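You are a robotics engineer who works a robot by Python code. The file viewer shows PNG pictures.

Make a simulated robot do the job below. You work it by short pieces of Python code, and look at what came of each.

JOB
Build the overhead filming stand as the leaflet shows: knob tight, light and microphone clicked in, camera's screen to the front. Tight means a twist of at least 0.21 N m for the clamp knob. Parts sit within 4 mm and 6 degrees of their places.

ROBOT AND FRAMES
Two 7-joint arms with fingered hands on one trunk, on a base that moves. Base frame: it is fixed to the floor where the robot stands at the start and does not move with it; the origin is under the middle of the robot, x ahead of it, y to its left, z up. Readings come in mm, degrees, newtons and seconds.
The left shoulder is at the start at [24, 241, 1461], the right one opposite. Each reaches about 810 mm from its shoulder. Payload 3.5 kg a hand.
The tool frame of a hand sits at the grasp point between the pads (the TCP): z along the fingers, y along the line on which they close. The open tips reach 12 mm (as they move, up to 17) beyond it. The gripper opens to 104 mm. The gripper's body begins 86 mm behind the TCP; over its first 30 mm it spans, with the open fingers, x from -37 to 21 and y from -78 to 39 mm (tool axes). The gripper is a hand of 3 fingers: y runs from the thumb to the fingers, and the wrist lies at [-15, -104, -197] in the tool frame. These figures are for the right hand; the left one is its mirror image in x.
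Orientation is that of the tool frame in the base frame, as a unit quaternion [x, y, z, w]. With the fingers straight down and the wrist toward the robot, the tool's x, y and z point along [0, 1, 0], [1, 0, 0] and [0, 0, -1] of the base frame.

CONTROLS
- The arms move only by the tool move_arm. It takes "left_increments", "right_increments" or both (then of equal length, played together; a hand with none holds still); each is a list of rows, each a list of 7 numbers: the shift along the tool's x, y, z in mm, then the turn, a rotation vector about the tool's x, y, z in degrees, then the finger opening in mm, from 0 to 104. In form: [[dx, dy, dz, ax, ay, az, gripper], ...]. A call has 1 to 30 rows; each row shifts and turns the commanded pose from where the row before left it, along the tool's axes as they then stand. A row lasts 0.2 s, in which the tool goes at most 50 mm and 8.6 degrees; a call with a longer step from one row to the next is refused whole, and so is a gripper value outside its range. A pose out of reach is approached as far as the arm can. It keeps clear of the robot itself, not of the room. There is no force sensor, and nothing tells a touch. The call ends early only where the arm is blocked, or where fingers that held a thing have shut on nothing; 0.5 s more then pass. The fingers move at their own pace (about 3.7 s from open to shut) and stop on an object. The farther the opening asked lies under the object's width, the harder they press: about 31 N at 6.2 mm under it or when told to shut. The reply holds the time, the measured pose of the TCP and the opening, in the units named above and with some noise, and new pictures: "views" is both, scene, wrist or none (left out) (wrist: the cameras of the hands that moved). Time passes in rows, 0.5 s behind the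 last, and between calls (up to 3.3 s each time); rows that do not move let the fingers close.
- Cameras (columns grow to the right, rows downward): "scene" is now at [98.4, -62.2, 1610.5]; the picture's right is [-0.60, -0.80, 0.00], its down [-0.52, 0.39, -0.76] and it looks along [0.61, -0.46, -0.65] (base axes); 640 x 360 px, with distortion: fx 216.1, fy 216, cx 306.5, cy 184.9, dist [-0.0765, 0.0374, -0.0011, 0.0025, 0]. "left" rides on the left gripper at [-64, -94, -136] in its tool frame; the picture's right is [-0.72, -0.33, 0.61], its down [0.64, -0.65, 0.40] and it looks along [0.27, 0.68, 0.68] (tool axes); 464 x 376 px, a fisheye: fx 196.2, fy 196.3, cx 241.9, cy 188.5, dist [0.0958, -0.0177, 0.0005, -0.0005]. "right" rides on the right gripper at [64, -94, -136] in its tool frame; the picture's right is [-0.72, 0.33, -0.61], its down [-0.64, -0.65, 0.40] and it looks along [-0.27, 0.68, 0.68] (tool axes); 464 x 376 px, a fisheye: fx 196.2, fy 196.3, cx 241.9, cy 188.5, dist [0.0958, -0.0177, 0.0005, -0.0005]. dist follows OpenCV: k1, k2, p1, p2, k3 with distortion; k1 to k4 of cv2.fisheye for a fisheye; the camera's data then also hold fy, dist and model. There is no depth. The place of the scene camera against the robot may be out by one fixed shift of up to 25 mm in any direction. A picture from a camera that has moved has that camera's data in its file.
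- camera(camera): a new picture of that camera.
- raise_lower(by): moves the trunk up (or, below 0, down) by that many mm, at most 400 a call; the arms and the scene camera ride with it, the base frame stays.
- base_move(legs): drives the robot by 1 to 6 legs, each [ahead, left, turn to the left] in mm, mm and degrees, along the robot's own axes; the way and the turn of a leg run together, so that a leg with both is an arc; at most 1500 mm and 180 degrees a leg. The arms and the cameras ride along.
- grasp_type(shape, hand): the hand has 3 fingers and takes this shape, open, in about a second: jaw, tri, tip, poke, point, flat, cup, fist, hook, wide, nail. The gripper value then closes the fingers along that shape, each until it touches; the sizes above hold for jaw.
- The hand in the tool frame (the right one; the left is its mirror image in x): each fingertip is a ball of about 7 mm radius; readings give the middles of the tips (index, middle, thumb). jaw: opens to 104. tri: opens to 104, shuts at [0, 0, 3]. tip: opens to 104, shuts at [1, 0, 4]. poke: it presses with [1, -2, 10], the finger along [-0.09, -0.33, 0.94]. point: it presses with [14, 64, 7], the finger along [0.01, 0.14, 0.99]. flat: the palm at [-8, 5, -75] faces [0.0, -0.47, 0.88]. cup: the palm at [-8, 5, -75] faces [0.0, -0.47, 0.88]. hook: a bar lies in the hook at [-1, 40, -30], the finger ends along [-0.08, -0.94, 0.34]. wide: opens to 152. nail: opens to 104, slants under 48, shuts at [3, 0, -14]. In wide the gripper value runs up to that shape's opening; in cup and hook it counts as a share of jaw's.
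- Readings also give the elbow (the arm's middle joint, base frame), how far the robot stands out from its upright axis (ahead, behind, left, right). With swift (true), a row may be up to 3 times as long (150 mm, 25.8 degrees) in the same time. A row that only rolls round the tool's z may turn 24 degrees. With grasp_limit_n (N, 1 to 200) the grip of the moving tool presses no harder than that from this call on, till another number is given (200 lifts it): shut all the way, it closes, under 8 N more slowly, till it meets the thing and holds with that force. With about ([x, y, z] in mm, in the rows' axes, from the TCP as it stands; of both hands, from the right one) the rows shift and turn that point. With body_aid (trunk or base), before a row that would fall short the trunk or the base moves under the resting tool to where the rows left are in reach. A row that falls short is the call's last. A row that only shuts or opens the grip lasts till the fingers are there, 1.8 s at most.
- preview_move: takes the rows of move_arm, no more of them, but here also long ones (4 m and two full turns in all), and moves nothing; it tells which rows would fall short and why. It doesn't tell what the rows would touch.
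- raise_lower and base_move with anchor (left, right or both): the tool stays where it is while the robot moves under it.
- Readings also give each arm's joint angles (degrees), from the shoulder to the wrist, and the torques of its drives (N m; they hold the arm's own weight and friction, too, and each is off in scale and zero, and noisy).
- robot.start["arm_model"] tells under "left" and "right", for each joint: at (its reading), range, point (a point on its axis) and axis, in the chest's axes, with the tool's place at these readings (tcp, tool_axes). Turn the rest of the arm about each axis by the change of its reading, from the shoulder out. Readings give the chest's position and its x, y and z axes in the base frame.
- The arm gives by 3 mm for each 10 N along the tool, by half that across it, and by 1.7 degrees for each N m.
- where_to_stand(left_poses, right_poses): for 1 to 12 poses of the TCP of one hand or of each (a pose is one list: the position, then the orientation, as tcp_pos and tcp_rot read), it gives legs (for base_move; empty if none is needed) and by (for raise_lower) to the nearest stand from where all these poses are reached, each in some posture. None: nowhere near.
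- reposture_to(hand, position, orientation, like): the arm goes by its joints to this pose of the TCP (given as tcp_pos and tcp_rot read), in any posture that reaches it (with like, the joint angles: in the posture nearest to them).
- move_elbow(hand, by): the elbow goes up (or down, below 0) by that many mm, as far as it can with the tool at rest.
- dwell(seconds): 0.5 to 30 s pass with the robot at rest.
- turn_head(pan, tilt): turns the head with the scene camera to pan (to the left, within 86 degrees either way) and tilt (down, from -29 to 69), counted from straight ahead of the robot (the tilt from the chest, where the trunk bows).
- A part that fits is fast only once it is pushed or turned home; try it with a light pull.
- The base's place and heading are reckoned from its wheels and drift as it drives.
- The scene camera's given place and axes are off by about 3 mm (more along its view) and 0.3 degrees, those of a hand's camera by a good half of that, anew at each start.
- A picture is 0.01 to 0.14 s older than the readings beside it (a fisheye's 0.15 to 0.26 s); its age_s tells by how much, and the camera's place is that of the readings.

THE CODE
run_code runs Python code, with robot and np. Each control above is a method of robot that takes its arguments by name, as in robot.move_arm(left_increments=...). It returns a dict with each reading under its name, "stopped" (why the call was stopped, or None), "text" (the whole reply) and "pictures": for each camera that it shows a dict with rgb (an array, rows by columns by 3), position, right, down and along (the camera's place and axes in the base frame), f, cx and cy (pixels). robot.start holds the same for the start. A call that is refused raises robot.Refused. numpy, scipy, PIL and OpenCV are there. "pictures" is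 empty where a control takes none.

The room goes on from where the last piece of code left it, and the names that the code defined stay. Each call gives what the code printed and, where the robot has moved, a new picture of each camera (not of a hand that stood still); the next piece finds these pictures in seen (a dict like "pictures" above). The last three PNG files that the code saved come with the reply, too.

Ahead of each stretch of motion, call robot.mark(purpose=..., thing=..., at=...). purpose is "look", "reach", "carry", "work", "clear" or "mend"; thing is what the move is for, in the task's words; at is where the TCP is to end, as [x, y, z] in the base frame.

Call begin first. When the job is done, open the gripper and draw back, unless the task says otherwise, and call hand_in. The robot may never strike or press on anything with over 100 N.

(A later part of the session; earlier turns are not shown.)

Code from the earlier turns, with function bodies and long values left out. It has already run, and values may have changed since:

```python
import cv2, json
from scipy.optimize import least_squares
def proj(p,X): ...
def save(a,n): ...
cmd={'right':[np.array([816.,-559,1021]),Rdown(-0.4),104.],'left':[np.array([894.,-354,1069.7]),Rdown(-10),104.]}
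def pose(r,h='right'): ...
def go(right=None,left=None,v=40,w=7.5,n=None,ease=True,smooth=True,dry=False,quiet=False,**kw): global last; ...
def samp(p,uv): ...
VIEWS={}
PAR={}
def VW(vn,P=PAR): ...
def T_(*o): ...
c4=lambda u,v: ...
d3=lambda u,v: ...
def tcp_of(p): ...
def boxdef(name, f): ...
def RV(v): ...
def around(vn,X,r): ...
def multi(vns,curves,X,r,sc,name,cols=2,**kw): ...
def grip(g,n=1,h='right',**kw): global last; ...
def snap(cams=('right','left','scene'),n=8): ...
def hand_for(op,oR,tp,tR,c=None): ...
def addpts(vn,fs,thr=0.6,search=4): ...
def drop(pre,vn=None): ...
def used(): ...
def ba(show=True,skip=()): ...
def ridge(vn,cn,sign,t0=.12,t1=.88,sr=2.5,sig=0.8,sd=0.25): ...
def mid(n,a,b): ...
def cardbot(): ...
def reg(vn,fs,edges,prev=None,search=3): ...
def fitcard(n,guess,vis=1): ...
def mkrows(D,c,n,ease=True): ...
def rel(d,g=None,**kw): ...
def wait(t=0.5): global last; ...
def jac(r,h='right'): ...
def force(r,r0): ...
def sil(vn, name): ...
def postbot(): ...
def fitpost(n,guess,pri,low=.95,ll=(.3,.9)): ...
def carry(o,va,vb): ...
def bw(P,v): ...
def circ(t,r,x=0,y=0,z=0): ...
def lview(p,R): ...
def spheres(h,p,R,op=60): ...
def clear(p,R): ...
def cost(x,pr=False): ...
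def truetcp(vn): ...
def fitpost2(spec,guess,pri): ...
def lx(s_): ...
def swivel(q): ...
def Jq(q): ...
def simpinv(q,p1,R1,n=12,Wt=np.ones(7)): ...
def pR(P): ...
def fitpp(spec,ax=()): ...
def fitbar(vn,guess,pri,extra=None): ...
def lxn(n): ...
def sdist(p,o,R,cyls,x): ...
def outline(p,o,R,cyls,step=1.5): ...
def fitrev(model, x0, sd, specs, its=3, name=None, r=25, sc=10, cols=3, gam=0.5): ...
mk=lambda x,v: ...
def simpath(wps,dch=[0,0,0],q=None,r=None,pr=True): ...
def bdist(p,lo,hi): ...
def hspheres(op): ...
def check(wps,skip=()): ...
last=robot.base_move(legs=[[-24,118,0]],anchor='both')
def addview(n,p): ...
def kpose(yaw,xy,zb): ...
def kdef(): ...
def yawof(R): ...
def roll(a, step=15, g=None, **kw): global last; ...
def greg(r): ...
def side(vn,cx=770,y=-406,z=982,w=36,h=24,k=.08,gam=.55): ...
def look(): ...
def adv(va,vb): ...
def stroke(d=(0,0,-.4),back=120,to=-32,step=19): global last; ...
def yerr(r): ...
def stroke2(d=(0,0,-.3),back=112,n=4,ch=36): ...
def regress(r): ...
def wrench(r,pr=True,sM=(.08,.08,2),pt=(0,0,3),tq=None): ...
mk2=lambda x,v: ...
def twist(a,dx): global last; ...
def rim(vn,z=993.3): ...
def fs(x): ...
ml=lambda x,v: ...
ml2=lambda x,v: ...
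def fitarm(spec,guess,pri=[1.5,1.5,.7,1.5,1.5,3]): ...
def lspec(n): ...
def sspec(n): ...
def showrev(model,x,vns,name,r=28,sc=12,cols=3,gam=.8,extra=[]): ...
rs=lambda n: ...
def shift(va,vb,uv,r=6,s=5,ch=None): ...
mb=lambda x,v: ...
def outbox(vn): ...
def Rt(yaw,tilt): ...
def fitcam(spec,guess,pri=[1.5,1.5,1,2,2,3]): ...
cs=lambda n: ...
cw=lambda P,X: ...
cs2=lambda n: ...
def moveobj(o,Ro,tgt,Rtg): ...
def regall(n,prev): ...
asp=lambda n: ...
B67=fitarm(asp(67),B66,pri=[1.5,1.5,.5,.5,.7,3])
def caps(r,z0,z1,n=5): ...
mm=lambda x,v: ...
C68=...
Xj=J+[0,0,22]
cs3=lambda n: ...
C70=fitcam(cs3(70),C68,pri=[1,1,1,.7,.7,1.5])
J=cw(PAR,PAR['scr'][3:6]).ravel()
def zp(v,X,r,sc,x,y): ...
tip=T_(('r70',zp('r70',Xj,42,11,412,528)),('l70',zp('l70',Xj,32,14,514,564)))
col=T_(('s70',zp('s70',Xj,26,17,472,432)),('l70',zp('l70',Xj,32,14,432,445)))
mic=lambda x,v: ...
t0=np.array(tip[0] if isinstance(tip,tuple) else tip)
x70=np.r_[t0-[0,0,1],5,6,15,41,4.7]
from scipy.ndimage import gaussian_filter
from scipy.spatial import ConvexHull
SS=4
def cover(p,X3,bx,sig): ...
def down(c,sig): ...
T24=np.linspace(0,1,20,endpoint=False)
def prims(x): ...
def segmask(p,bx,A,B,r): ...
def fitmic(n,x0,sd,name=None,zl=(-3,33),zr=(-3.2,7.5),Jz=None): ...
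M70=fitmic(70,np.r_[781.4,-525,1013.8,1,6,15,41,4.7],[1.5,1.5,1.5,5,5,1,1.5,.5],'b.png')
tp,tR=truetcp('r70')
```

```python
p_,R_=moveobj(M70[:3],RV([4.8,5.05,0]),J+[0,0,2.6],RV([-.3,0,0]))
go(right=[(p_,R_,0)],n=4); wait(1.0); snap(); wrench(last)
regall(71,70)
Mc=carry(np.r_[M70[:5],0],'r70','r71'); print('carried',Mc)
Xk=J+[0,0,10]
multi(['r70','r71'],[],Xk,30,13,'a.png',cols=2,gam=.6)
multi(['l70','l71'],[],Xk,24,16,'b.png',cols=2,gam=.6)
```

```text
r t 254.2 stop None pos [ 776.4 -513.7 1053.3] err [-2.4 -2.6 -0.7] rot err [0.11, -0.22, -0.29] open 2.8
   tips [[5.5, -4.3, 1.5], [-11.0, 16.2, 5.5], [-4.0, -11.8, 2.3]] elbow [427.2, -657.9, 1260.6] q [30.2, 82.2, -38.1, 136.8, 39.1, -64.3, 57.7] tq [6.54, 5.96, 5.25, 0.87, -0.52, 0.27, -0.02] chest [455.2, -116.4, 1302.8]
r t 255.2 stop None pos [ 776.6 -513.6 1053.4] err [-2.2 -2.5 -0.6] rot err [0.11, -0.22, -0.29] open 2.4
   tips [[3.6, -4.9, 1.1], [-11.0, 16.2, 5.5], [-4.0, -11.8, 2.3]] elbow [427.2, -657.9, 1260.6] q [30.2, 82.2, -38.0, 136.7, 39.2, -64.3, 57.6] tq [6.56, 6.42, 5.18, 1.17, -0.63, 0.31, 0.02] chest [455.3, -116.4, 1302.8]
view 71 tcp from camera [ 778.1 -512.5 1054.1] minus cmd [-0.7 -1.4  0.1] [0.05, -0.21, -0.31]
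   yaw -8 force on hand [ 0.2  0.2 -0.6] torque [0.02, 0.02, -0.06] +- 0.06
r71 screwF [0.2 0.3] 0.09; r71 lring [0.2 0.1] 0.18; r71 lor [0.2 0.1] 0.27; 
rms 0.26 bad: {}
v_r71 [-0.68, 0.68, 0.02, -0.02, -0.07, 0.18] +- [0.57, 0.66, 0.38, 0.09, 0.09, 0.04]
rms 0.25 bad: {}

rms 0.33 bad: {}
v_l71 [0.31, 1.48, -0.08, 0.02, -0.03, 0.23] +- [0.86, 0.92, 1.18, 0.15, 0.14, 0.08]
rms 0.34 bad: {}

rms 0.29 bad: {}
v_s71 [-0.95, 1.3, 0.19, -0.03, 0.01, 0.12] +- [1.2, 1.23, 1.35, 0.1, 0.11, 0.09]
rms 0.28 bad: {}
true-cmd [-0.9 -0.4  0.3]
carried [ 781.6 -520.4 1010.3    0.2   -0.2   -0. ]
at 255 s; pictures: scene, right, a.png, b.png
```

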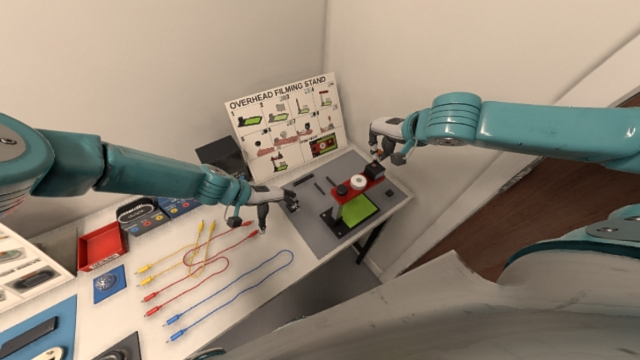

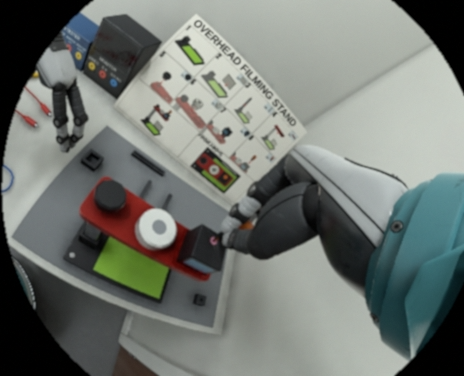

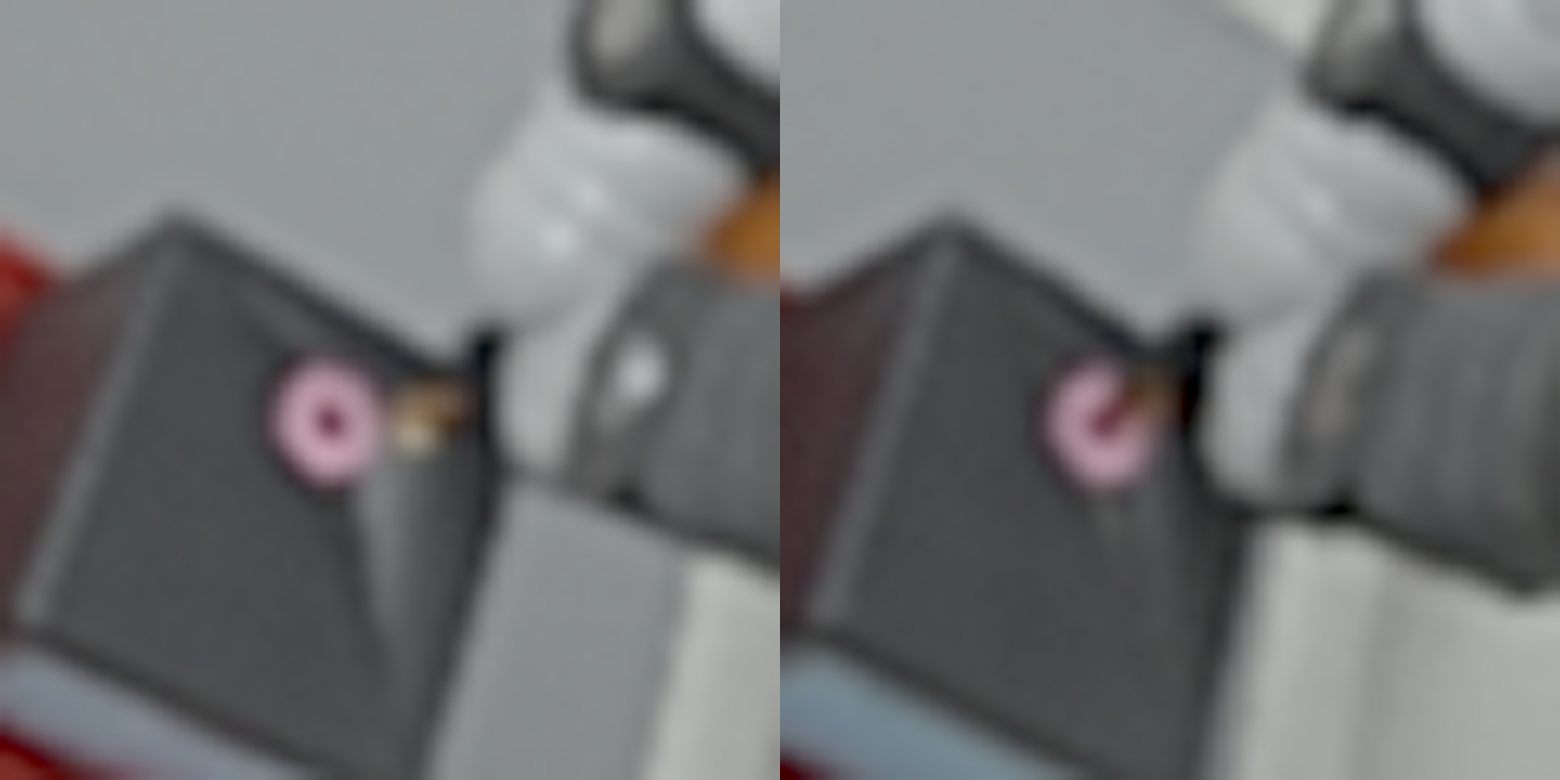

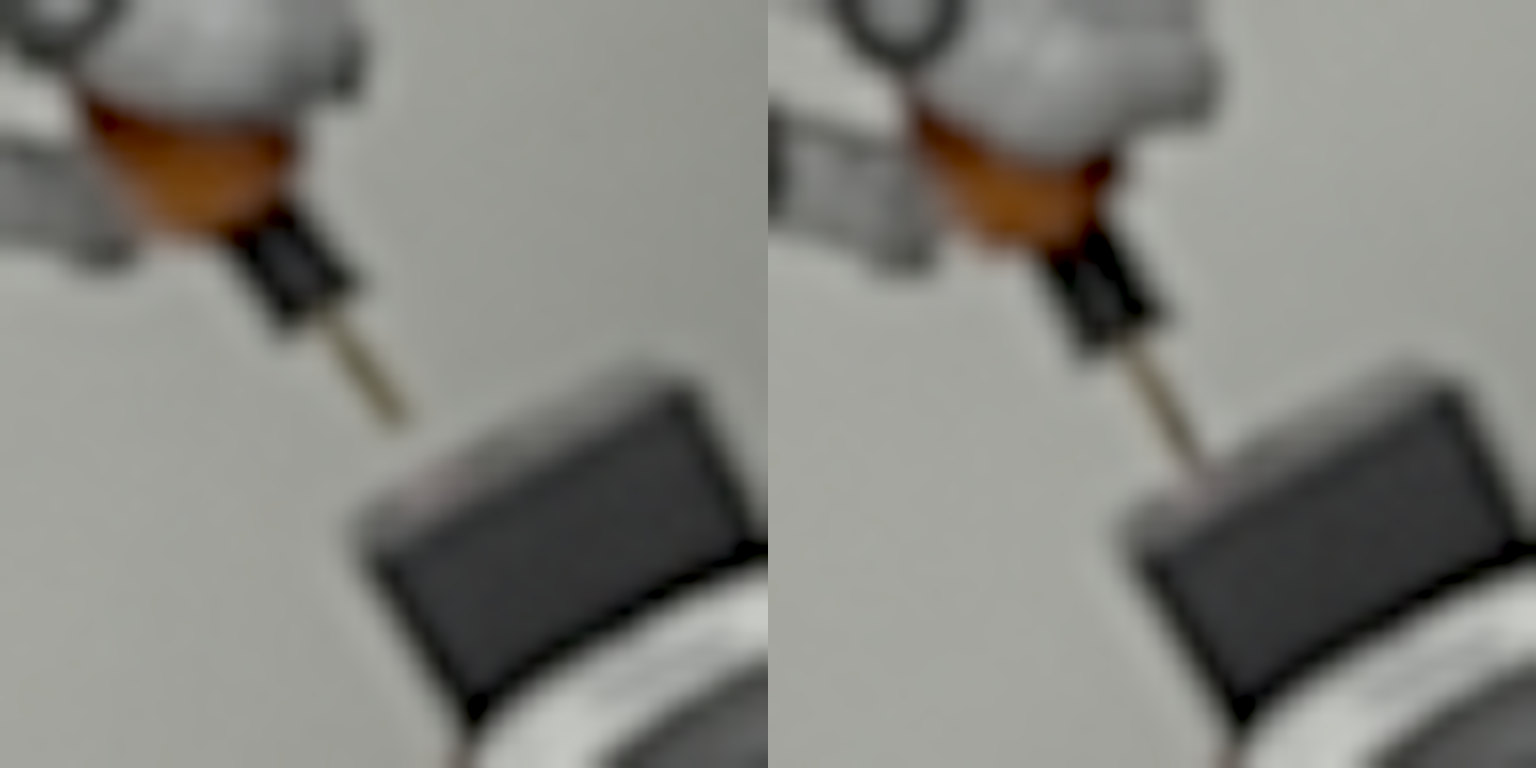

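```python
M71=fitmic(71,np.r_[Mc[:5],M70[5:]],[.7,.5,.7,1.5,2,.05,.05,.05],'b.png',zl=(3.5,33),zr=(0,.01))
def fitjack(n,M,J0,plug=True,name=None):
    vn='r%d'%n; p=VW(vn); bx=np.array(around(vn,J0,10)).astype(int); I=p['rgb'][bx[1]:bx[3],bx[0]:bx[2]].astype(float)
    G=np.stack(np.meshgrid(np.arange(bx[0],bx[2]),np.arange(bx[1],bx[3])),-1); m=np.linalg.norm(G-proj(p,J0).ravel(),axis=-1)<(5.8)
    def rend(y,full=False):
        Jc=J0+[y[0],y[1],0]; x=M.copy(); x[:2]+=y[2:4]
        cv=[cover(p,Jc+circ(T24,y[4],0,0,0),bx,0),cover(p,Jc+circ(T24,y[5],0,0,0),bx,0)]
        ring=cv[0]*(1-cv[1]); cols=[np.ones(m.shape)]
        if plug: pl=cover(p,prims(x)[0],bx,0); cols+=[down(ring*(1-pl),y[6]),down(pl,y[6])]
        else: cols+=[down(ring,y[6])]
        A=np.stack(cols,-1); co=np.linalg.lstsq(A[m],I[m],rcond=None)[0]
        if full: return A@co
        return np.r_[((A[m]@co-I[m])/5/1.7).ravel(),(y-y0)/[1,1,1,1,.3,.2,.2]]
    y0=np.array([0,0,0,0,4.2,1.7,.8]); st=.03
    res=least_squares(rend,y0,jac=lambda y:(lambda r0:np.stack([(rend(y+e*st)-r0)/st for e in np.eye(7)],1))(rend(y)),max_nfev=20); y=res.x
    print('jack',np.round(J0[:2]+y[:2],2).tolist(),'tip',np.round(M[:2]+y[2:4],2).tolist(),np.round(y[4:],2).tolist(),'+-',np.round(np.sqrt(np.diag(np.linalg.pinv(res.jac.T@res.jac))),2).tolist(),'rms',np.sqrt(np.mean(res.fun**2)).round(2))
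    if name: save(cv2.resize(np.clip(np.hstack([I,rend(y,True)])*1.5,0,255).astype(np.uint8),None,fx=20,fy=20,interpolation=cv2.INTER_NEAREST),name)
    return J0+[y[0],y[1],0],M[:3]+[y[2],y[3],0]
fitjack(70,M70,J); fitjack(71,M71,J,name='a.png')
C71=fitcam([s_ for s_ in cs3(71) if s_[1]!='cmbj']+[('r71','cmbj',.05,.6)],C70,pri=[1,1,1,.7,.7,1.5]); print(cw(PAR,PAR['scr'][3:6]))
```

```text
mic [781.2, -520.74, 1009.61, 0.31, -1.22, 14.3, 40.08, 5.16] +- [0.05, 0.4, 0.06, 0.55, 0.13, 0.04, 0.04, 0.02]
[1.22, 1.06, 0.94, 2.62]
jack [781.05, -520.81] tip [777.23, -522.47] [4.51, 1.84, 1.11] +- [0.04, 0.05, 0.25, 0.25, 0.12, 0.15, 0.06] rms 0.65
jack [781.03, -520.98] tip [781.86, -520.34] [4.7, 1.74, 1.16] +- [0.05, 0.05, 0.32, 0.23, 0.12, 0.16, 0.06] rms 0.36
rms 0.82 bad: {('r71', 'cmbTR'): -0.5}
rms 0.65 bad: {}
cam [773.04, -521.09, 1006.87, -1.36, -0.27, 0.26] +- [0.2, 0.2, 0.24, 0.49, 0.55, 0.57]
rms 0.66 bad: {}
bottom centre [ 773.2 -521.9  972.2]
[[ 781.4 -521.  1007.9]]
at 255 s; pictures: b.png, a.png
```

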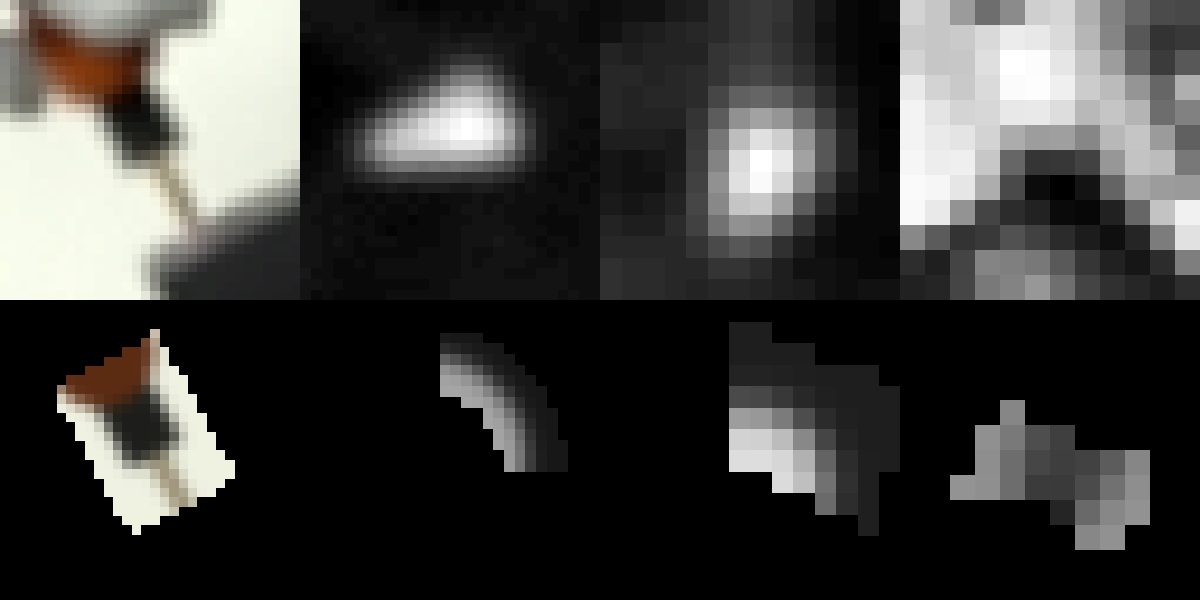

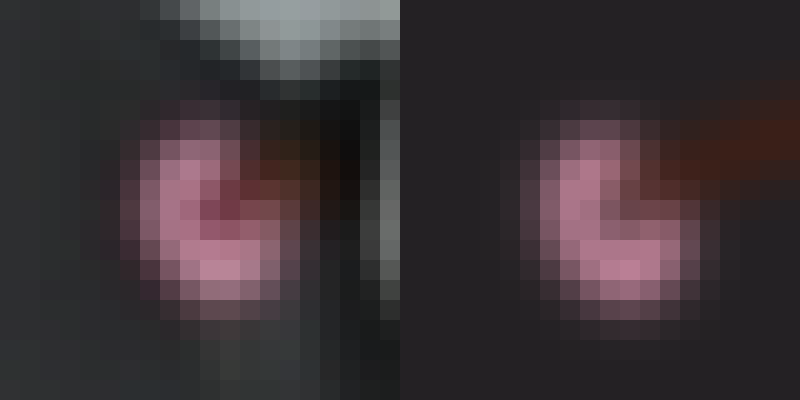

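```python
for vn in('l68','l69','l70'):
    p=VW(vn); samp(VIEWS[vn],np.zeros((1,2))); p=VW(vn)
    xs=np.arange(-12,12.1,.5); zs=np.arange(-3,3.1,.5)
    Xg=np.array([[J+[a,0,b] for a in xs] for b in zs]); c=samp(p,proj(p,Xg.reshape(-1,3))).reshape(len(zs),len(xs),3).mean(0)
    s=(c[:,0]+c[:,2])/2-c[:,1]; s=s-np.linspace(s[:4].mean(),s[-4:].mean(),len(s)); s=np.clip(s-.2*s.max(),0,None)
    print(vn,'pink x',round(J[0]+(s*xs).sum()/s.sum(),2),s.max())
```

```text
l68 pink x 781.59 2.2415063663011567
l69 pink x 781.76 2.7012905880387175
l70 pink x 782.46 2.4669637883410624
at 255 s; pictures: none, as the robot has not moved
```

```python
p_,R_=moveobj(M71[:3],RV([0.3,-1.0,0]),M71[:3]+[-.15,-.85,0],RV([-.4,-.2,0]))
go(right=[(p_,R_,0)],n=1,quiet=True)
rel([0,0,-6],n=3); wait(); snap(); wrench(last)
regall(72,71)
Mc=carry(np.r_[M71[:5],0],'r71','r72'); print('carried',Mc)
multi(['r71','r72'],[],Xk,30,13,'a.png',cols=2,gam=.6)
multi(['l71','l72'],[],Xk,24,16,'b.png',cols=2,gam=.6)
```

```text
r t 256.9 stop None pos [ 776.9 -512.  1048. ] err [-2.3 -0.6  0.1] rot err [0.08, 0.17, -0.21] open 3.2
   tips [[5.0, -4.8, 0.5], [-12.1, 16.0, 6.5], [-4.3, -12.2, 3.2]] elbow [429.2, -657.3, 1249.3] q [30.5, 80.4, -38.5, 136.2, 38.7, -66.3, 56.4] tq [6.13, 6.11, 5.15, 1.06, -0.65, 0.27, 0.07] chest [455.3, -116.4, 1302.8]
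r t 257.4 stop None pos [ 776.9 -512.  1048. ] err [-2.3 -0.6  0.1] rot err [0.08, 0.17, -0.21] open 3.2
   tips [[5.0, -4.8, 0.5], [-12.1, 16.0, 6.5], [-4.3, -12.2, 3.2]] elbow [429.2, -657.3, 1249.3] q [30.5, 80.4, -38.5, 136.2, 38.7, -66.4, 56.4] tq [6.64, 6.66, 5.22, 1.15, -0.6, 0.26, 0.03] chest [455.3, -116.4, 1302.8]
view 72 tcp from camera [ 777.7 -511.7 1048.1] minus cmd [-1.5 -0.3  0.2] [0.01, -0.01, -0.28]
   yaw -8 force on hand [ 0.6  0.5 -0.8] torque [0.0, 0.01, -0.05] +- 0.06
r72 screwF [-0.6 -0. ] 0.12; r72 lring [-0.2 -0.2] 0.13; r72 lor [-0.1 -0.2] 0.27; 
rms 0.27 bad: {}
v_r72 [-0.04, 0.39, -0.12, -0.06, -0.02, 0.16] +- [0.56, 0.65, 0.37, 0.09, 0.09, 0.04]
rms 0.29 bad: {}

rms 0.34 bad: {}
v_l72 [0.38, 1.56, 0.01, 0.01, -0.03, 0.22] +- [0.86, 0.92, 1.18, 0.15, 0.14, 0.08]
rms 0.37 bad: {}

rms 0.26 bad: {}
v_s72 [-0.95, 1.34, 0.25, -0.03, 0.01, 0.11] +- [1.2, 1.23, 1.35, 0.1, 0.11, 0.09]
rms 0.27 bad: {}
true-cmd [-1.3  0.3  0.2]
carried [ 780.5 -521.  1003.5   -0.5   -0.2    0. ]
at 257 s; pictures: scene, right, a.png, b.png
```

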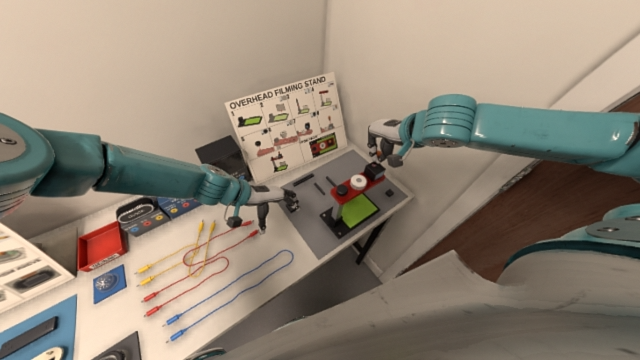

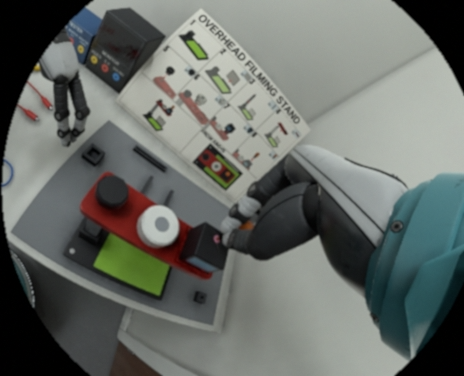

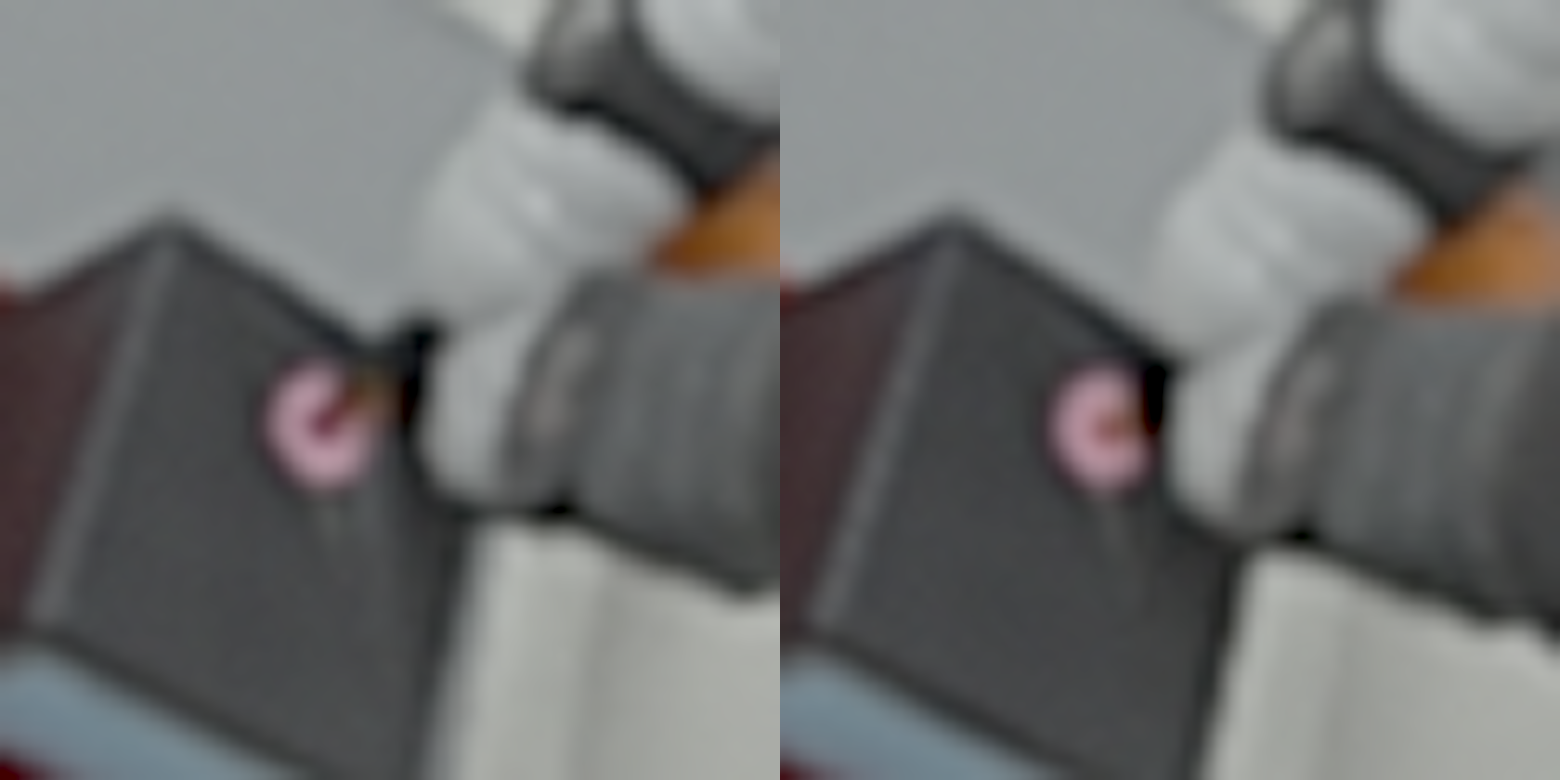

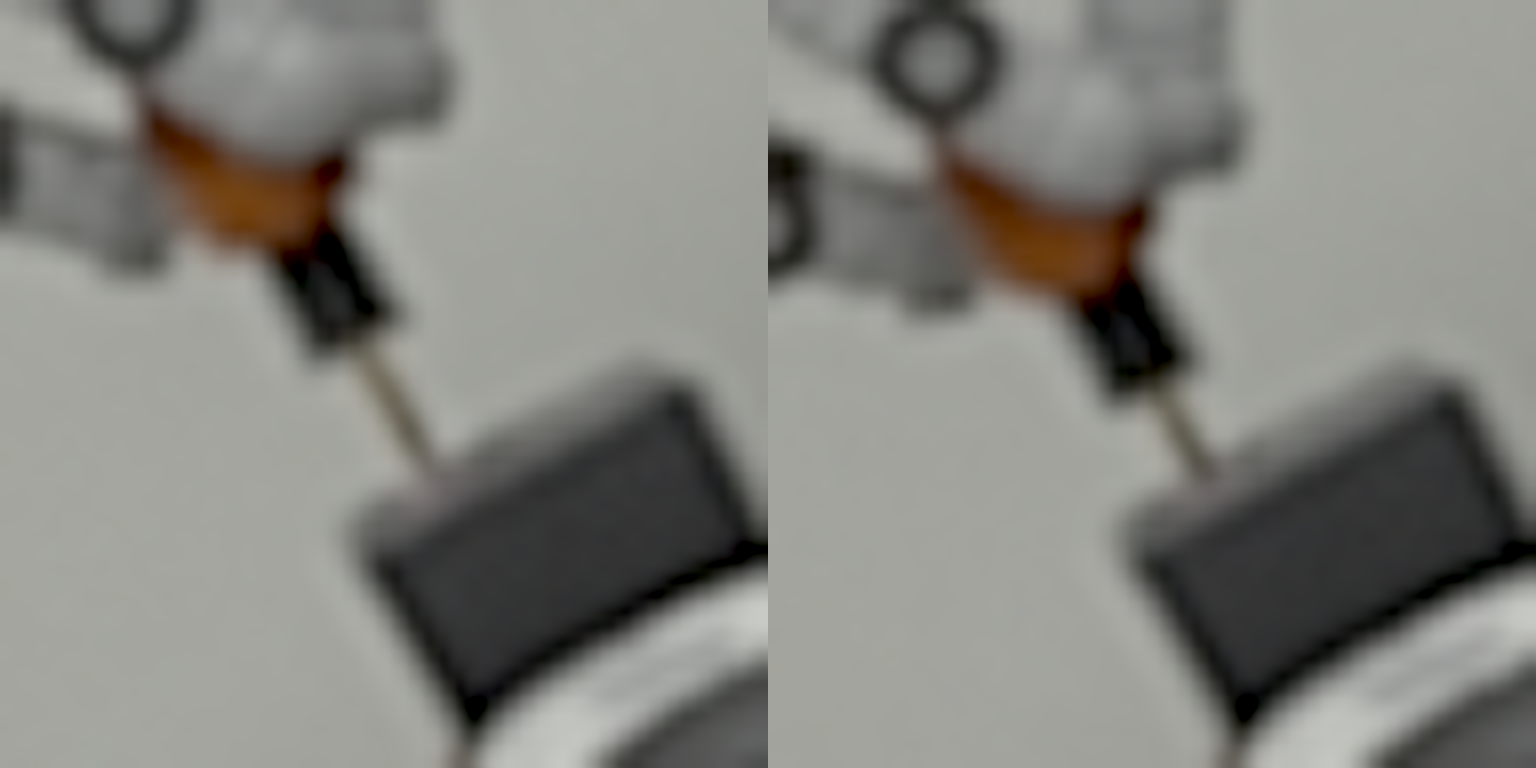

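```python
robot.mark(purpose="work",thing="microphone",at=np.round(cmd['right'][0]-[0,0,16]).tolist())
for d,n_ in ((9,3),(3,2),(3,2),(3,2)):
    rel([0,0,-d],n=n_,quiet=True); x=wrench(last); print(round(cmd['right'][0][2],1), pose(last)[0], last['right_fingertips'],last['stopped'])
    if x[2]>11 or last['stopped']: break
snap(); regall(73,72)
Mc=carry(np.r_[M71[:5],0],'r71','r73'); print('carried',Mc)
multi(['r72','r73'],[],Xk,30,13,'a.png',cols=2,gam=.6)
multi(['l72','l73'],[],Xk,24,16,'b.png',cols=2,gam=.6)
```

```text
yaw -8 force on hand [ 0.3  0.5 -0.4] torque [0.01, 0.01, -0.03] +- 0.06
1038.9 [ 777.9 -512.3 1039. ] [[5.0, -4.8, 0.5], [-12.1, 16.0, 6.5], [-4.3, -12.2, 3.2]] None
   yaw -8 force on hand [-0.8  0.4  3.2] torque [0.02, 0.01, -0.07] +- 0.06
1035.9 [ 777.6 -512.7 1037.5] [[4.6, -6.5, -0.6], [-10.7, 15.8, 5.8], [-4.0, -11.4, 3.5]] None
   yaw -8 force on hand [-1.   2.   5.3] torque [0.05, 0.04, -0.0] +- 0.06
1032.9 [ 776.8 -512.3 1035.1] [[4.9, -8.5, -1.4], [-4.7, 15.9, 5.6], [-6.0, -9.8, 1.7]] None
   yaw -8 force on hand [2.9 6.  3.4] torque [0.01, 0.05, 0.07] +- 0.06
1029.9 [ 778.1 -508.4 1032.1] [[4.9, -8.5, -1.4], [-11.3, 7.7, 3.9], [-5.2, 1.1, -1.4]] None
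view 73 tcp from camera [ 780.2 -508.2 1034.1] minus cmd [1.  3.3 4.2] [0.16, -0.3, 0.08]
r73 screwF [-0.3 -0. ] 0.13; r73 lring [ 0.1 -0.1] 0.15; r73 lor [ 0.1 -0.1] 0.27; 
rms 0.3 bad: {}
v_r73 [-0.15, 0.55, -0.79, -0.07, -0.04, 0.15] +- [0.52, 0.61, 0.34, 0.09, 0.09, 0.04]
rms 0.31 bad: {}

rms 0.38 bad: {}
v_l73 [1.02, 1.64, -0.25, 0.04, -0.08, 0.28] +- [0.86, 0.93, 1.18, 0.15, 0.14, 0.08]
rms 0.37 bad: {}

rms 0.2 bad: {}
v_s73 [-0.83, 1.18, 0.07, -0.02, -0.0, 0.08] +- [1.2, 1.23, 1.34, 0.1, 0.11, 0.09]
rms 0.2 bad: {}
true-cmd [1.1 3.9 3.5]
carried [ 783.2 -517.2  988.8   -0.3   -0.5    0.4]
at 261 s; pictures: scene, right, a.png, b.png
```

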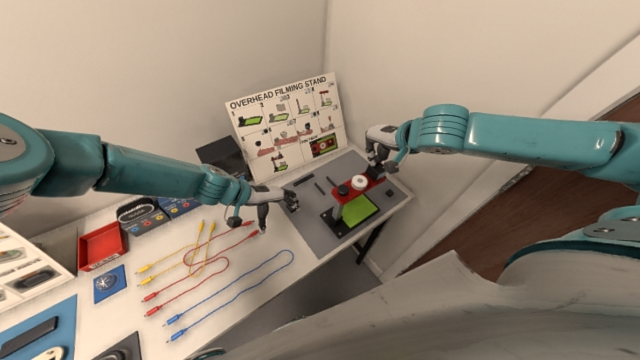

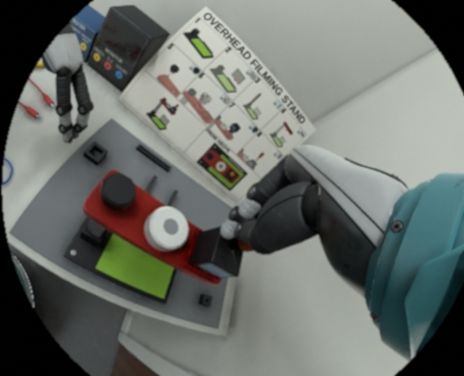

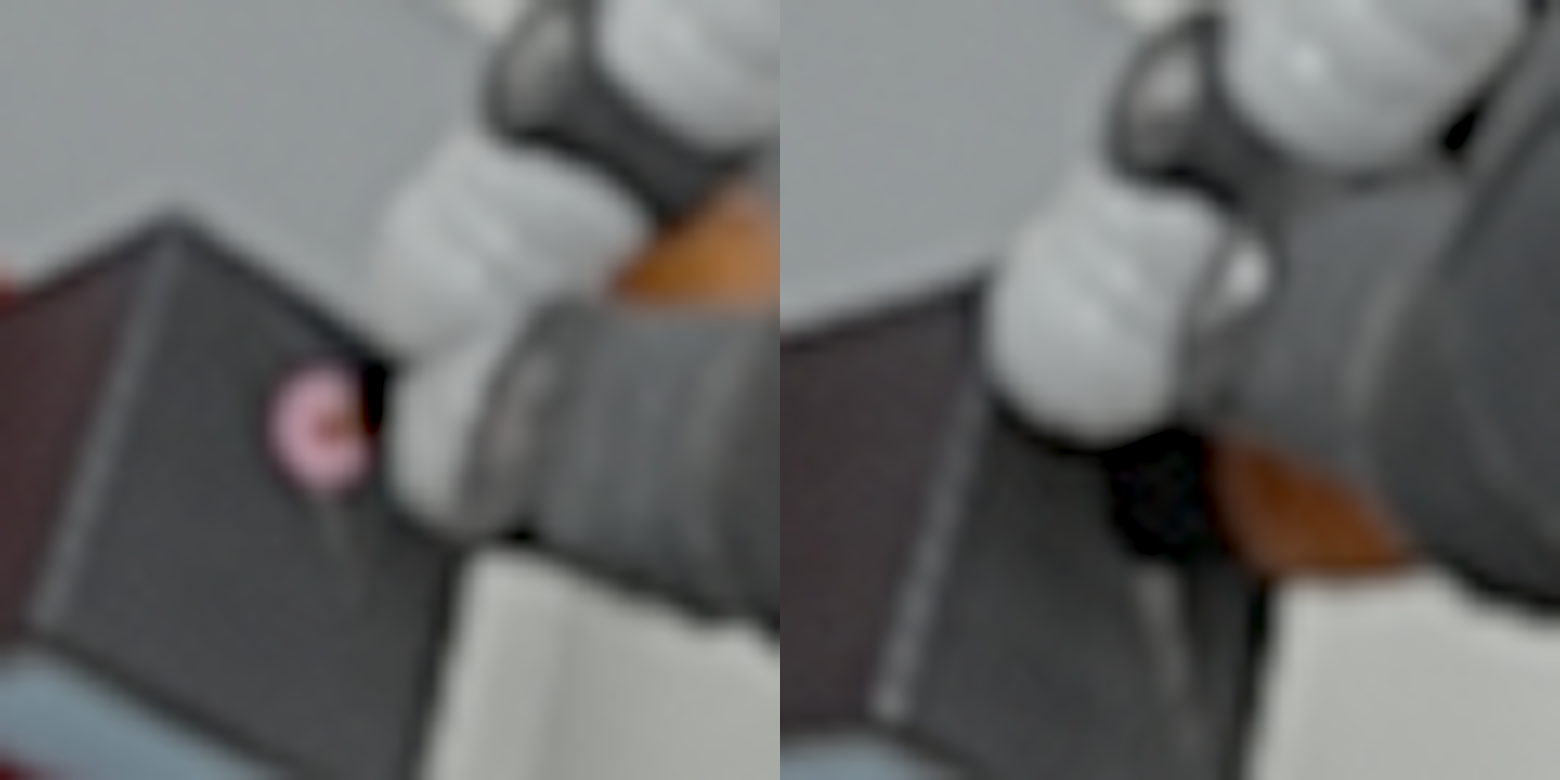

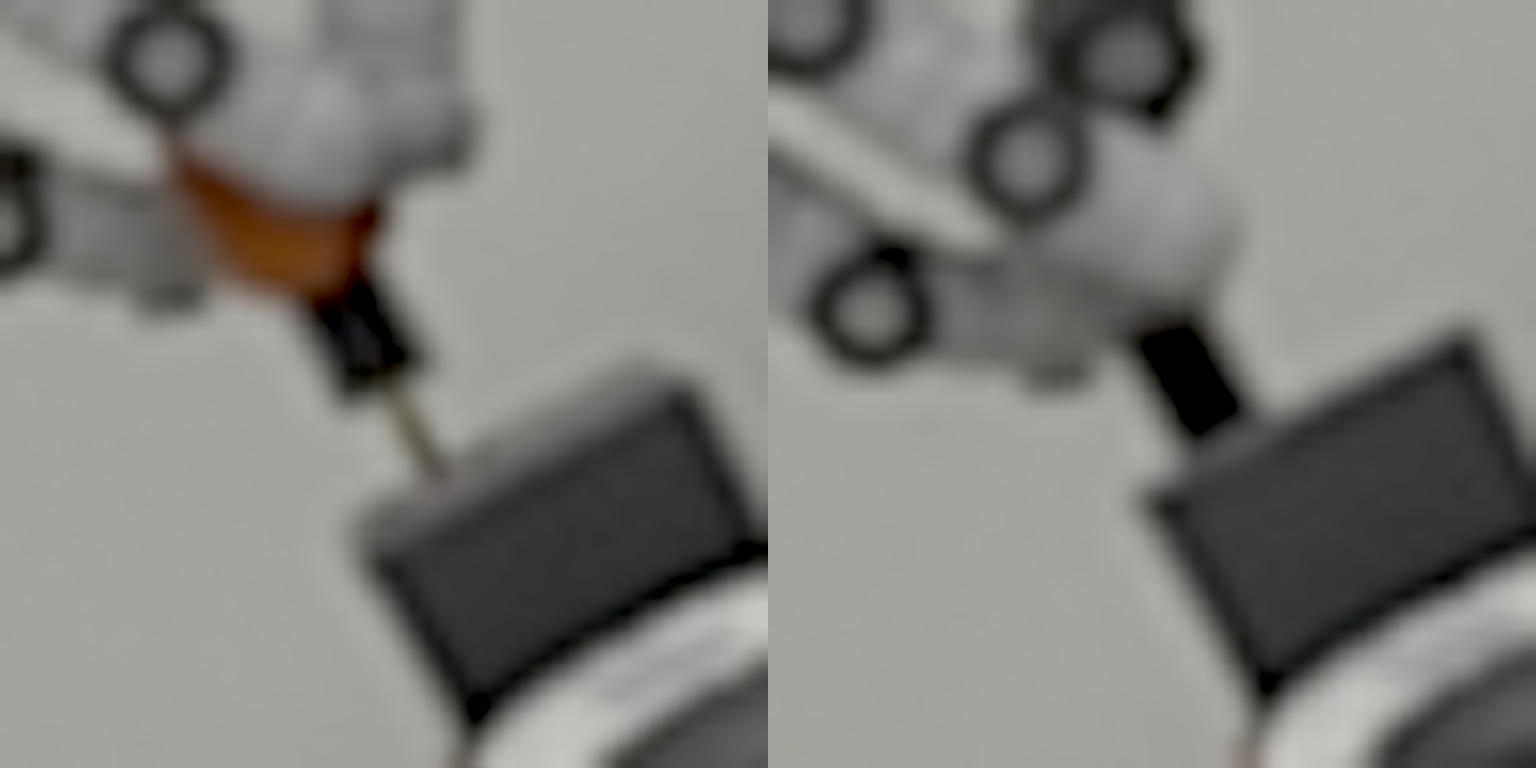

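```python
PAR['cam'][:]=[773,-527,1009.5,8,0,0]
C73=fitcam([('r73','cmbTR',.15,.6),('r73','cmbVBL',.15,.7),('r73','cmbsT',.15,.85),('r73','cmbsL',.15,.85),('l73','cmbTL',.1,.45),('l73','cmbVFL',.1,.5),('l73','cmbVBL',.1,.5),('s73','cmbVBL',.2,.7),('s73','cmbTR',.15,.5)],PAR['cam'].copy(),pri=[2,3,2,5,3,3])
B73=fitarm(asp(73),B67,pri=[1.5,2,.5,1,.7,3])
multi(['r73','l73','s73'],['cmb','barT','barUF'],J-[8,0,10],52,5,'a.png',cols=3,gam=.5)
multi(['r73'],[],J-[8,0,10],52,9,'b.png',cols=1,gam=.5)
multi(['s73'],[],J-[8,0,0],26,16,'c.png',cols=1,gam=.5)
```

```text
rms 1.01 bad: {('s73', 'cmbTR'): -0.2}
rms 0.75 bad: {('s73', 'cmbTR'): [1.6, 0.2]}
cam [770.31, -527.74, 1007.55, 7.69, -0.03, 0.39] +- [0.15, 0.33, 0.24, 0.66, 0.53, 0.39]
rms 0.74 bad: {('s73', 'cmbTR'): [1.6, 0.2]}
bottom centre [ 770.3 -523.1  973.2]
rms 1.66 bad: {('r73', 'barUF'): 0.8, ('r73', 'barTB'): -0.9, ('l73', 'barTL'): -0.2, ('l73', 'barTB'): -0.9, ('s73', 'barTB'): -0.3}
rms 1.37 bad: {('r73', 'barUF'): 0.2, ('r73', 'barTB'): -0.7, ('l73', 'barTL'): -0.2, ('l73', 'barTB'): -0.7, ('s73', 'barUF'): 0.5}
bar [769.91, -408.19, 973.04, 0.74, 0.44, 0.78] +- [0.13, 0.09, 0.09, 0.27, 0.35, 0.14]
rms 1.33 bad: {('r73', 'barTB'): -0.6, ('l73', 'barTL'): -0.2, ('l73', 'barTB'): -0.7, ('s73', 'barUF'): 0.5}
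h1 [[ 770.7 -466.3  972.3]] h2 [[ 771.4 -521.8  971.6]]
at 261 s; pictures: a.png, b.png, c.png
```

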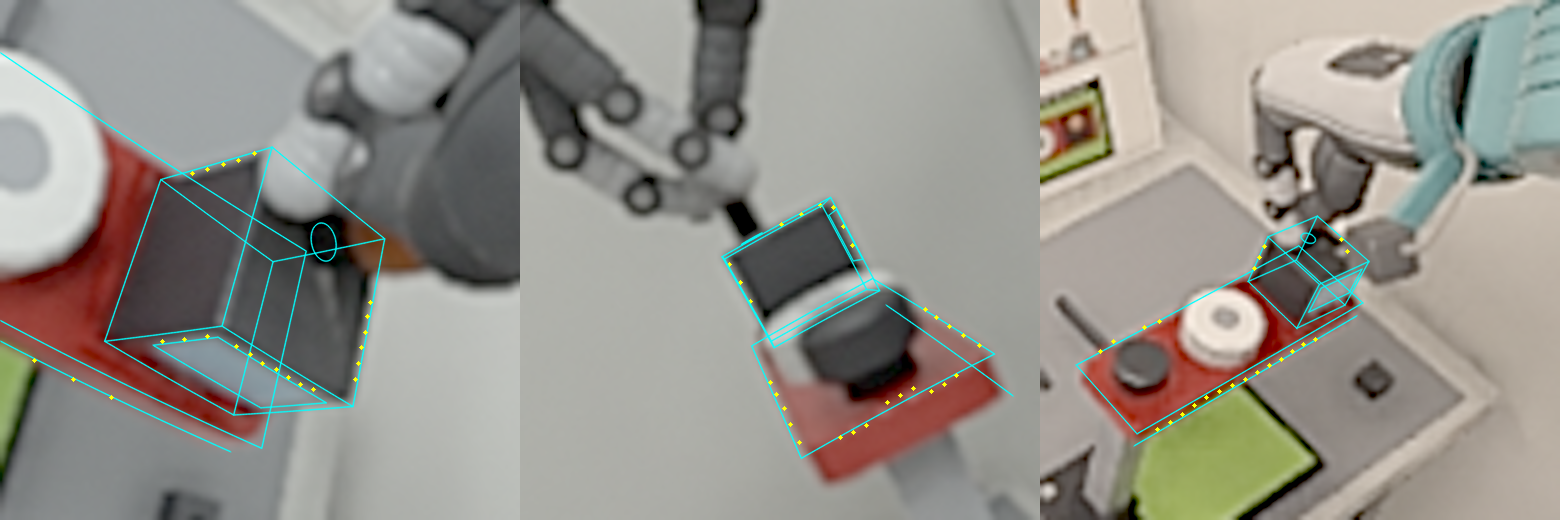

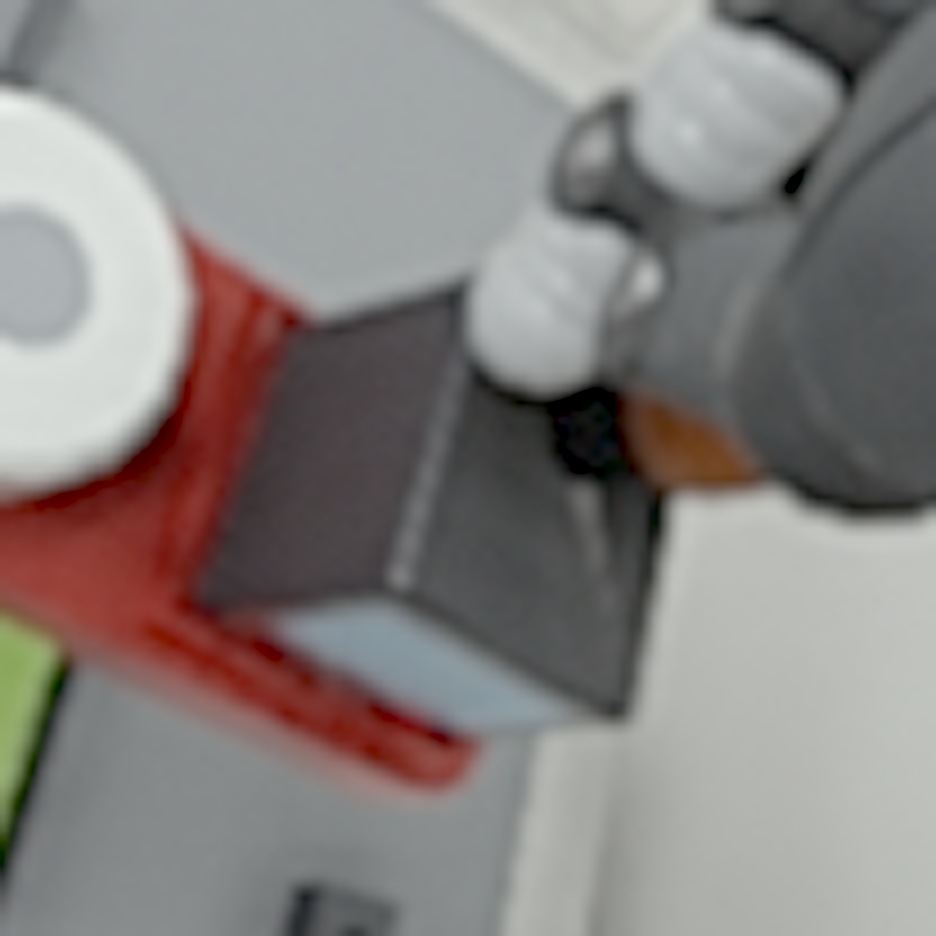

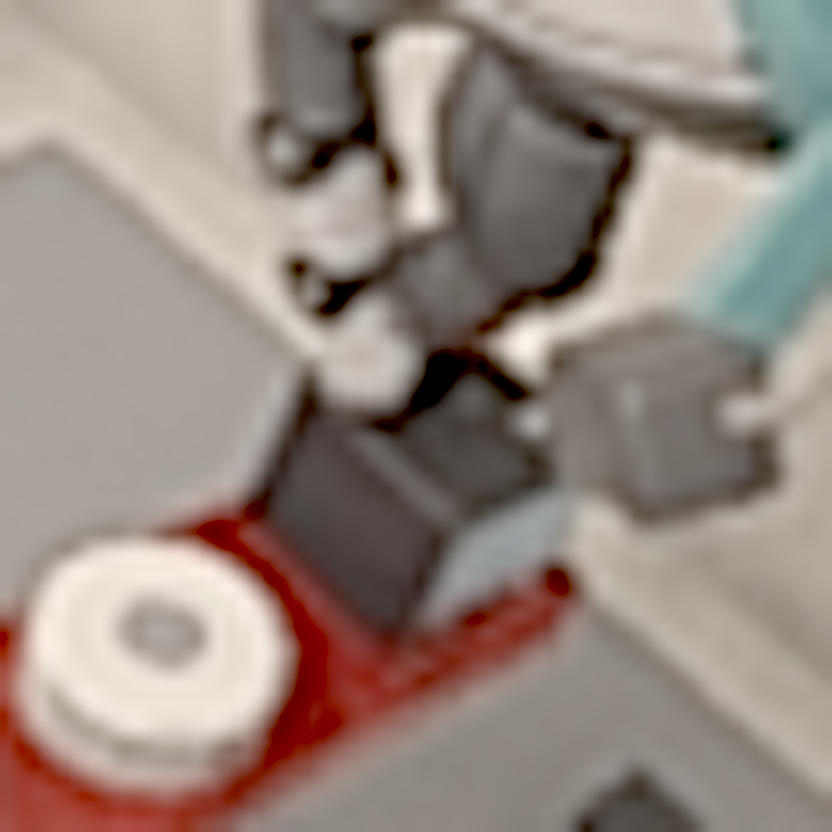

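```python
c=cmd['right']; pe=c[0]+[1,9,4]
robot.mark(purpose="mend",thing="microphone",at=np.round(pe).tolist())
go(right=[(pe,c[1],30)],n=5); wait(); snap(); wrench(last)
regall(74,72)
multi(['r74'],[],J-[8,0,0],52,9,'b.png',cols=1,gam=.5)
multi(['l72','l74'],[],Xk,24,16,'c.png',cols=2,gam=.6)
```

```text
r t 262.8 stop None pos [ 778.7 -503.2 1034. ] err [-1.5 -0.8  0.1] rot err [-0.09, 0.01, -0.45] open 30.5
   tips [[6.1, 22.5, 3.5], [-11.0, 22.3, 4.3], [-0.3, -22.3, 2.8]] elbow [434.3, -654.5, 1235.6] q [29.3, 77.6, -39.8, 136.1, 35.0, -67.6, 57.4] tq [6.94, 5.75, 5.15, 1.24, -0.64, 0.26, 0.04] chest [454.9, -117.0, 1302.6]
r t 263.3 stop None pos [ 778.7 -503.2 1034. ] err [-1.5 -0.8  0.1] rot err [0.06, 0.01, -0.2] open 31.6
   tips [[6.1, 22.5, 3.5], [-10.6, 23.1, 3.9], [0.3, -23.6, 2.9]] elbow [434.3, -654.5, 1235.6] q [29.3, 77.6, -39.8, 136.1, 35.0, -67.6, 57.4] tq [6.63, 5.96, 5.28, 1.3, -0.63, 0.28, 0.03] chest [454.9, -117.0, 1302.6]
view 74 tcp from camera [ 779.1 -503.3 1033.6] minus cmd [-1.1 -0.8 -0.3] [-0.03, -0.04, -0.34]
   yaw -8 force on hand [-0.   0.4 -0.4] torque [0.01, 0.0, -0.05] +- 0.06
r74 screwF [ 0.1 -0.1] 0.17; r74 lring [0.2 0.1] 0.13; r74 lor [0.2 0.1] 0.28; 
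rms 0.3 bad: {}
v_r74 [-0.42, 0.49, 0.26, -0.0, 0.0, 0.21] +- [0.53, 0.62, 0.35, 0.09, 0.09, 0.04]
rms 0.29 bad: {}

rms 0.4 bad: {}
v_l74 [1.13, 1.31, -0.26, 0.02, -0.07, 0.31] +- [0.86, 0.92, 1.18, 0.15, 0.14, 0.08]
rms 0.41 bad: {}

rms 0.28 bad: {}
v_s74 [-0.95, 1.35, 0.23, -0.03, 0.01, 0.11] +- [1.2, 1.23, 1.35, 0.1, 0.11, 0.09]
rms 0.29 bad: {}
true-cmd [-1.2 -0.  -0. ]
at 263 s; pictures: scene, right, b.png, c.png
```

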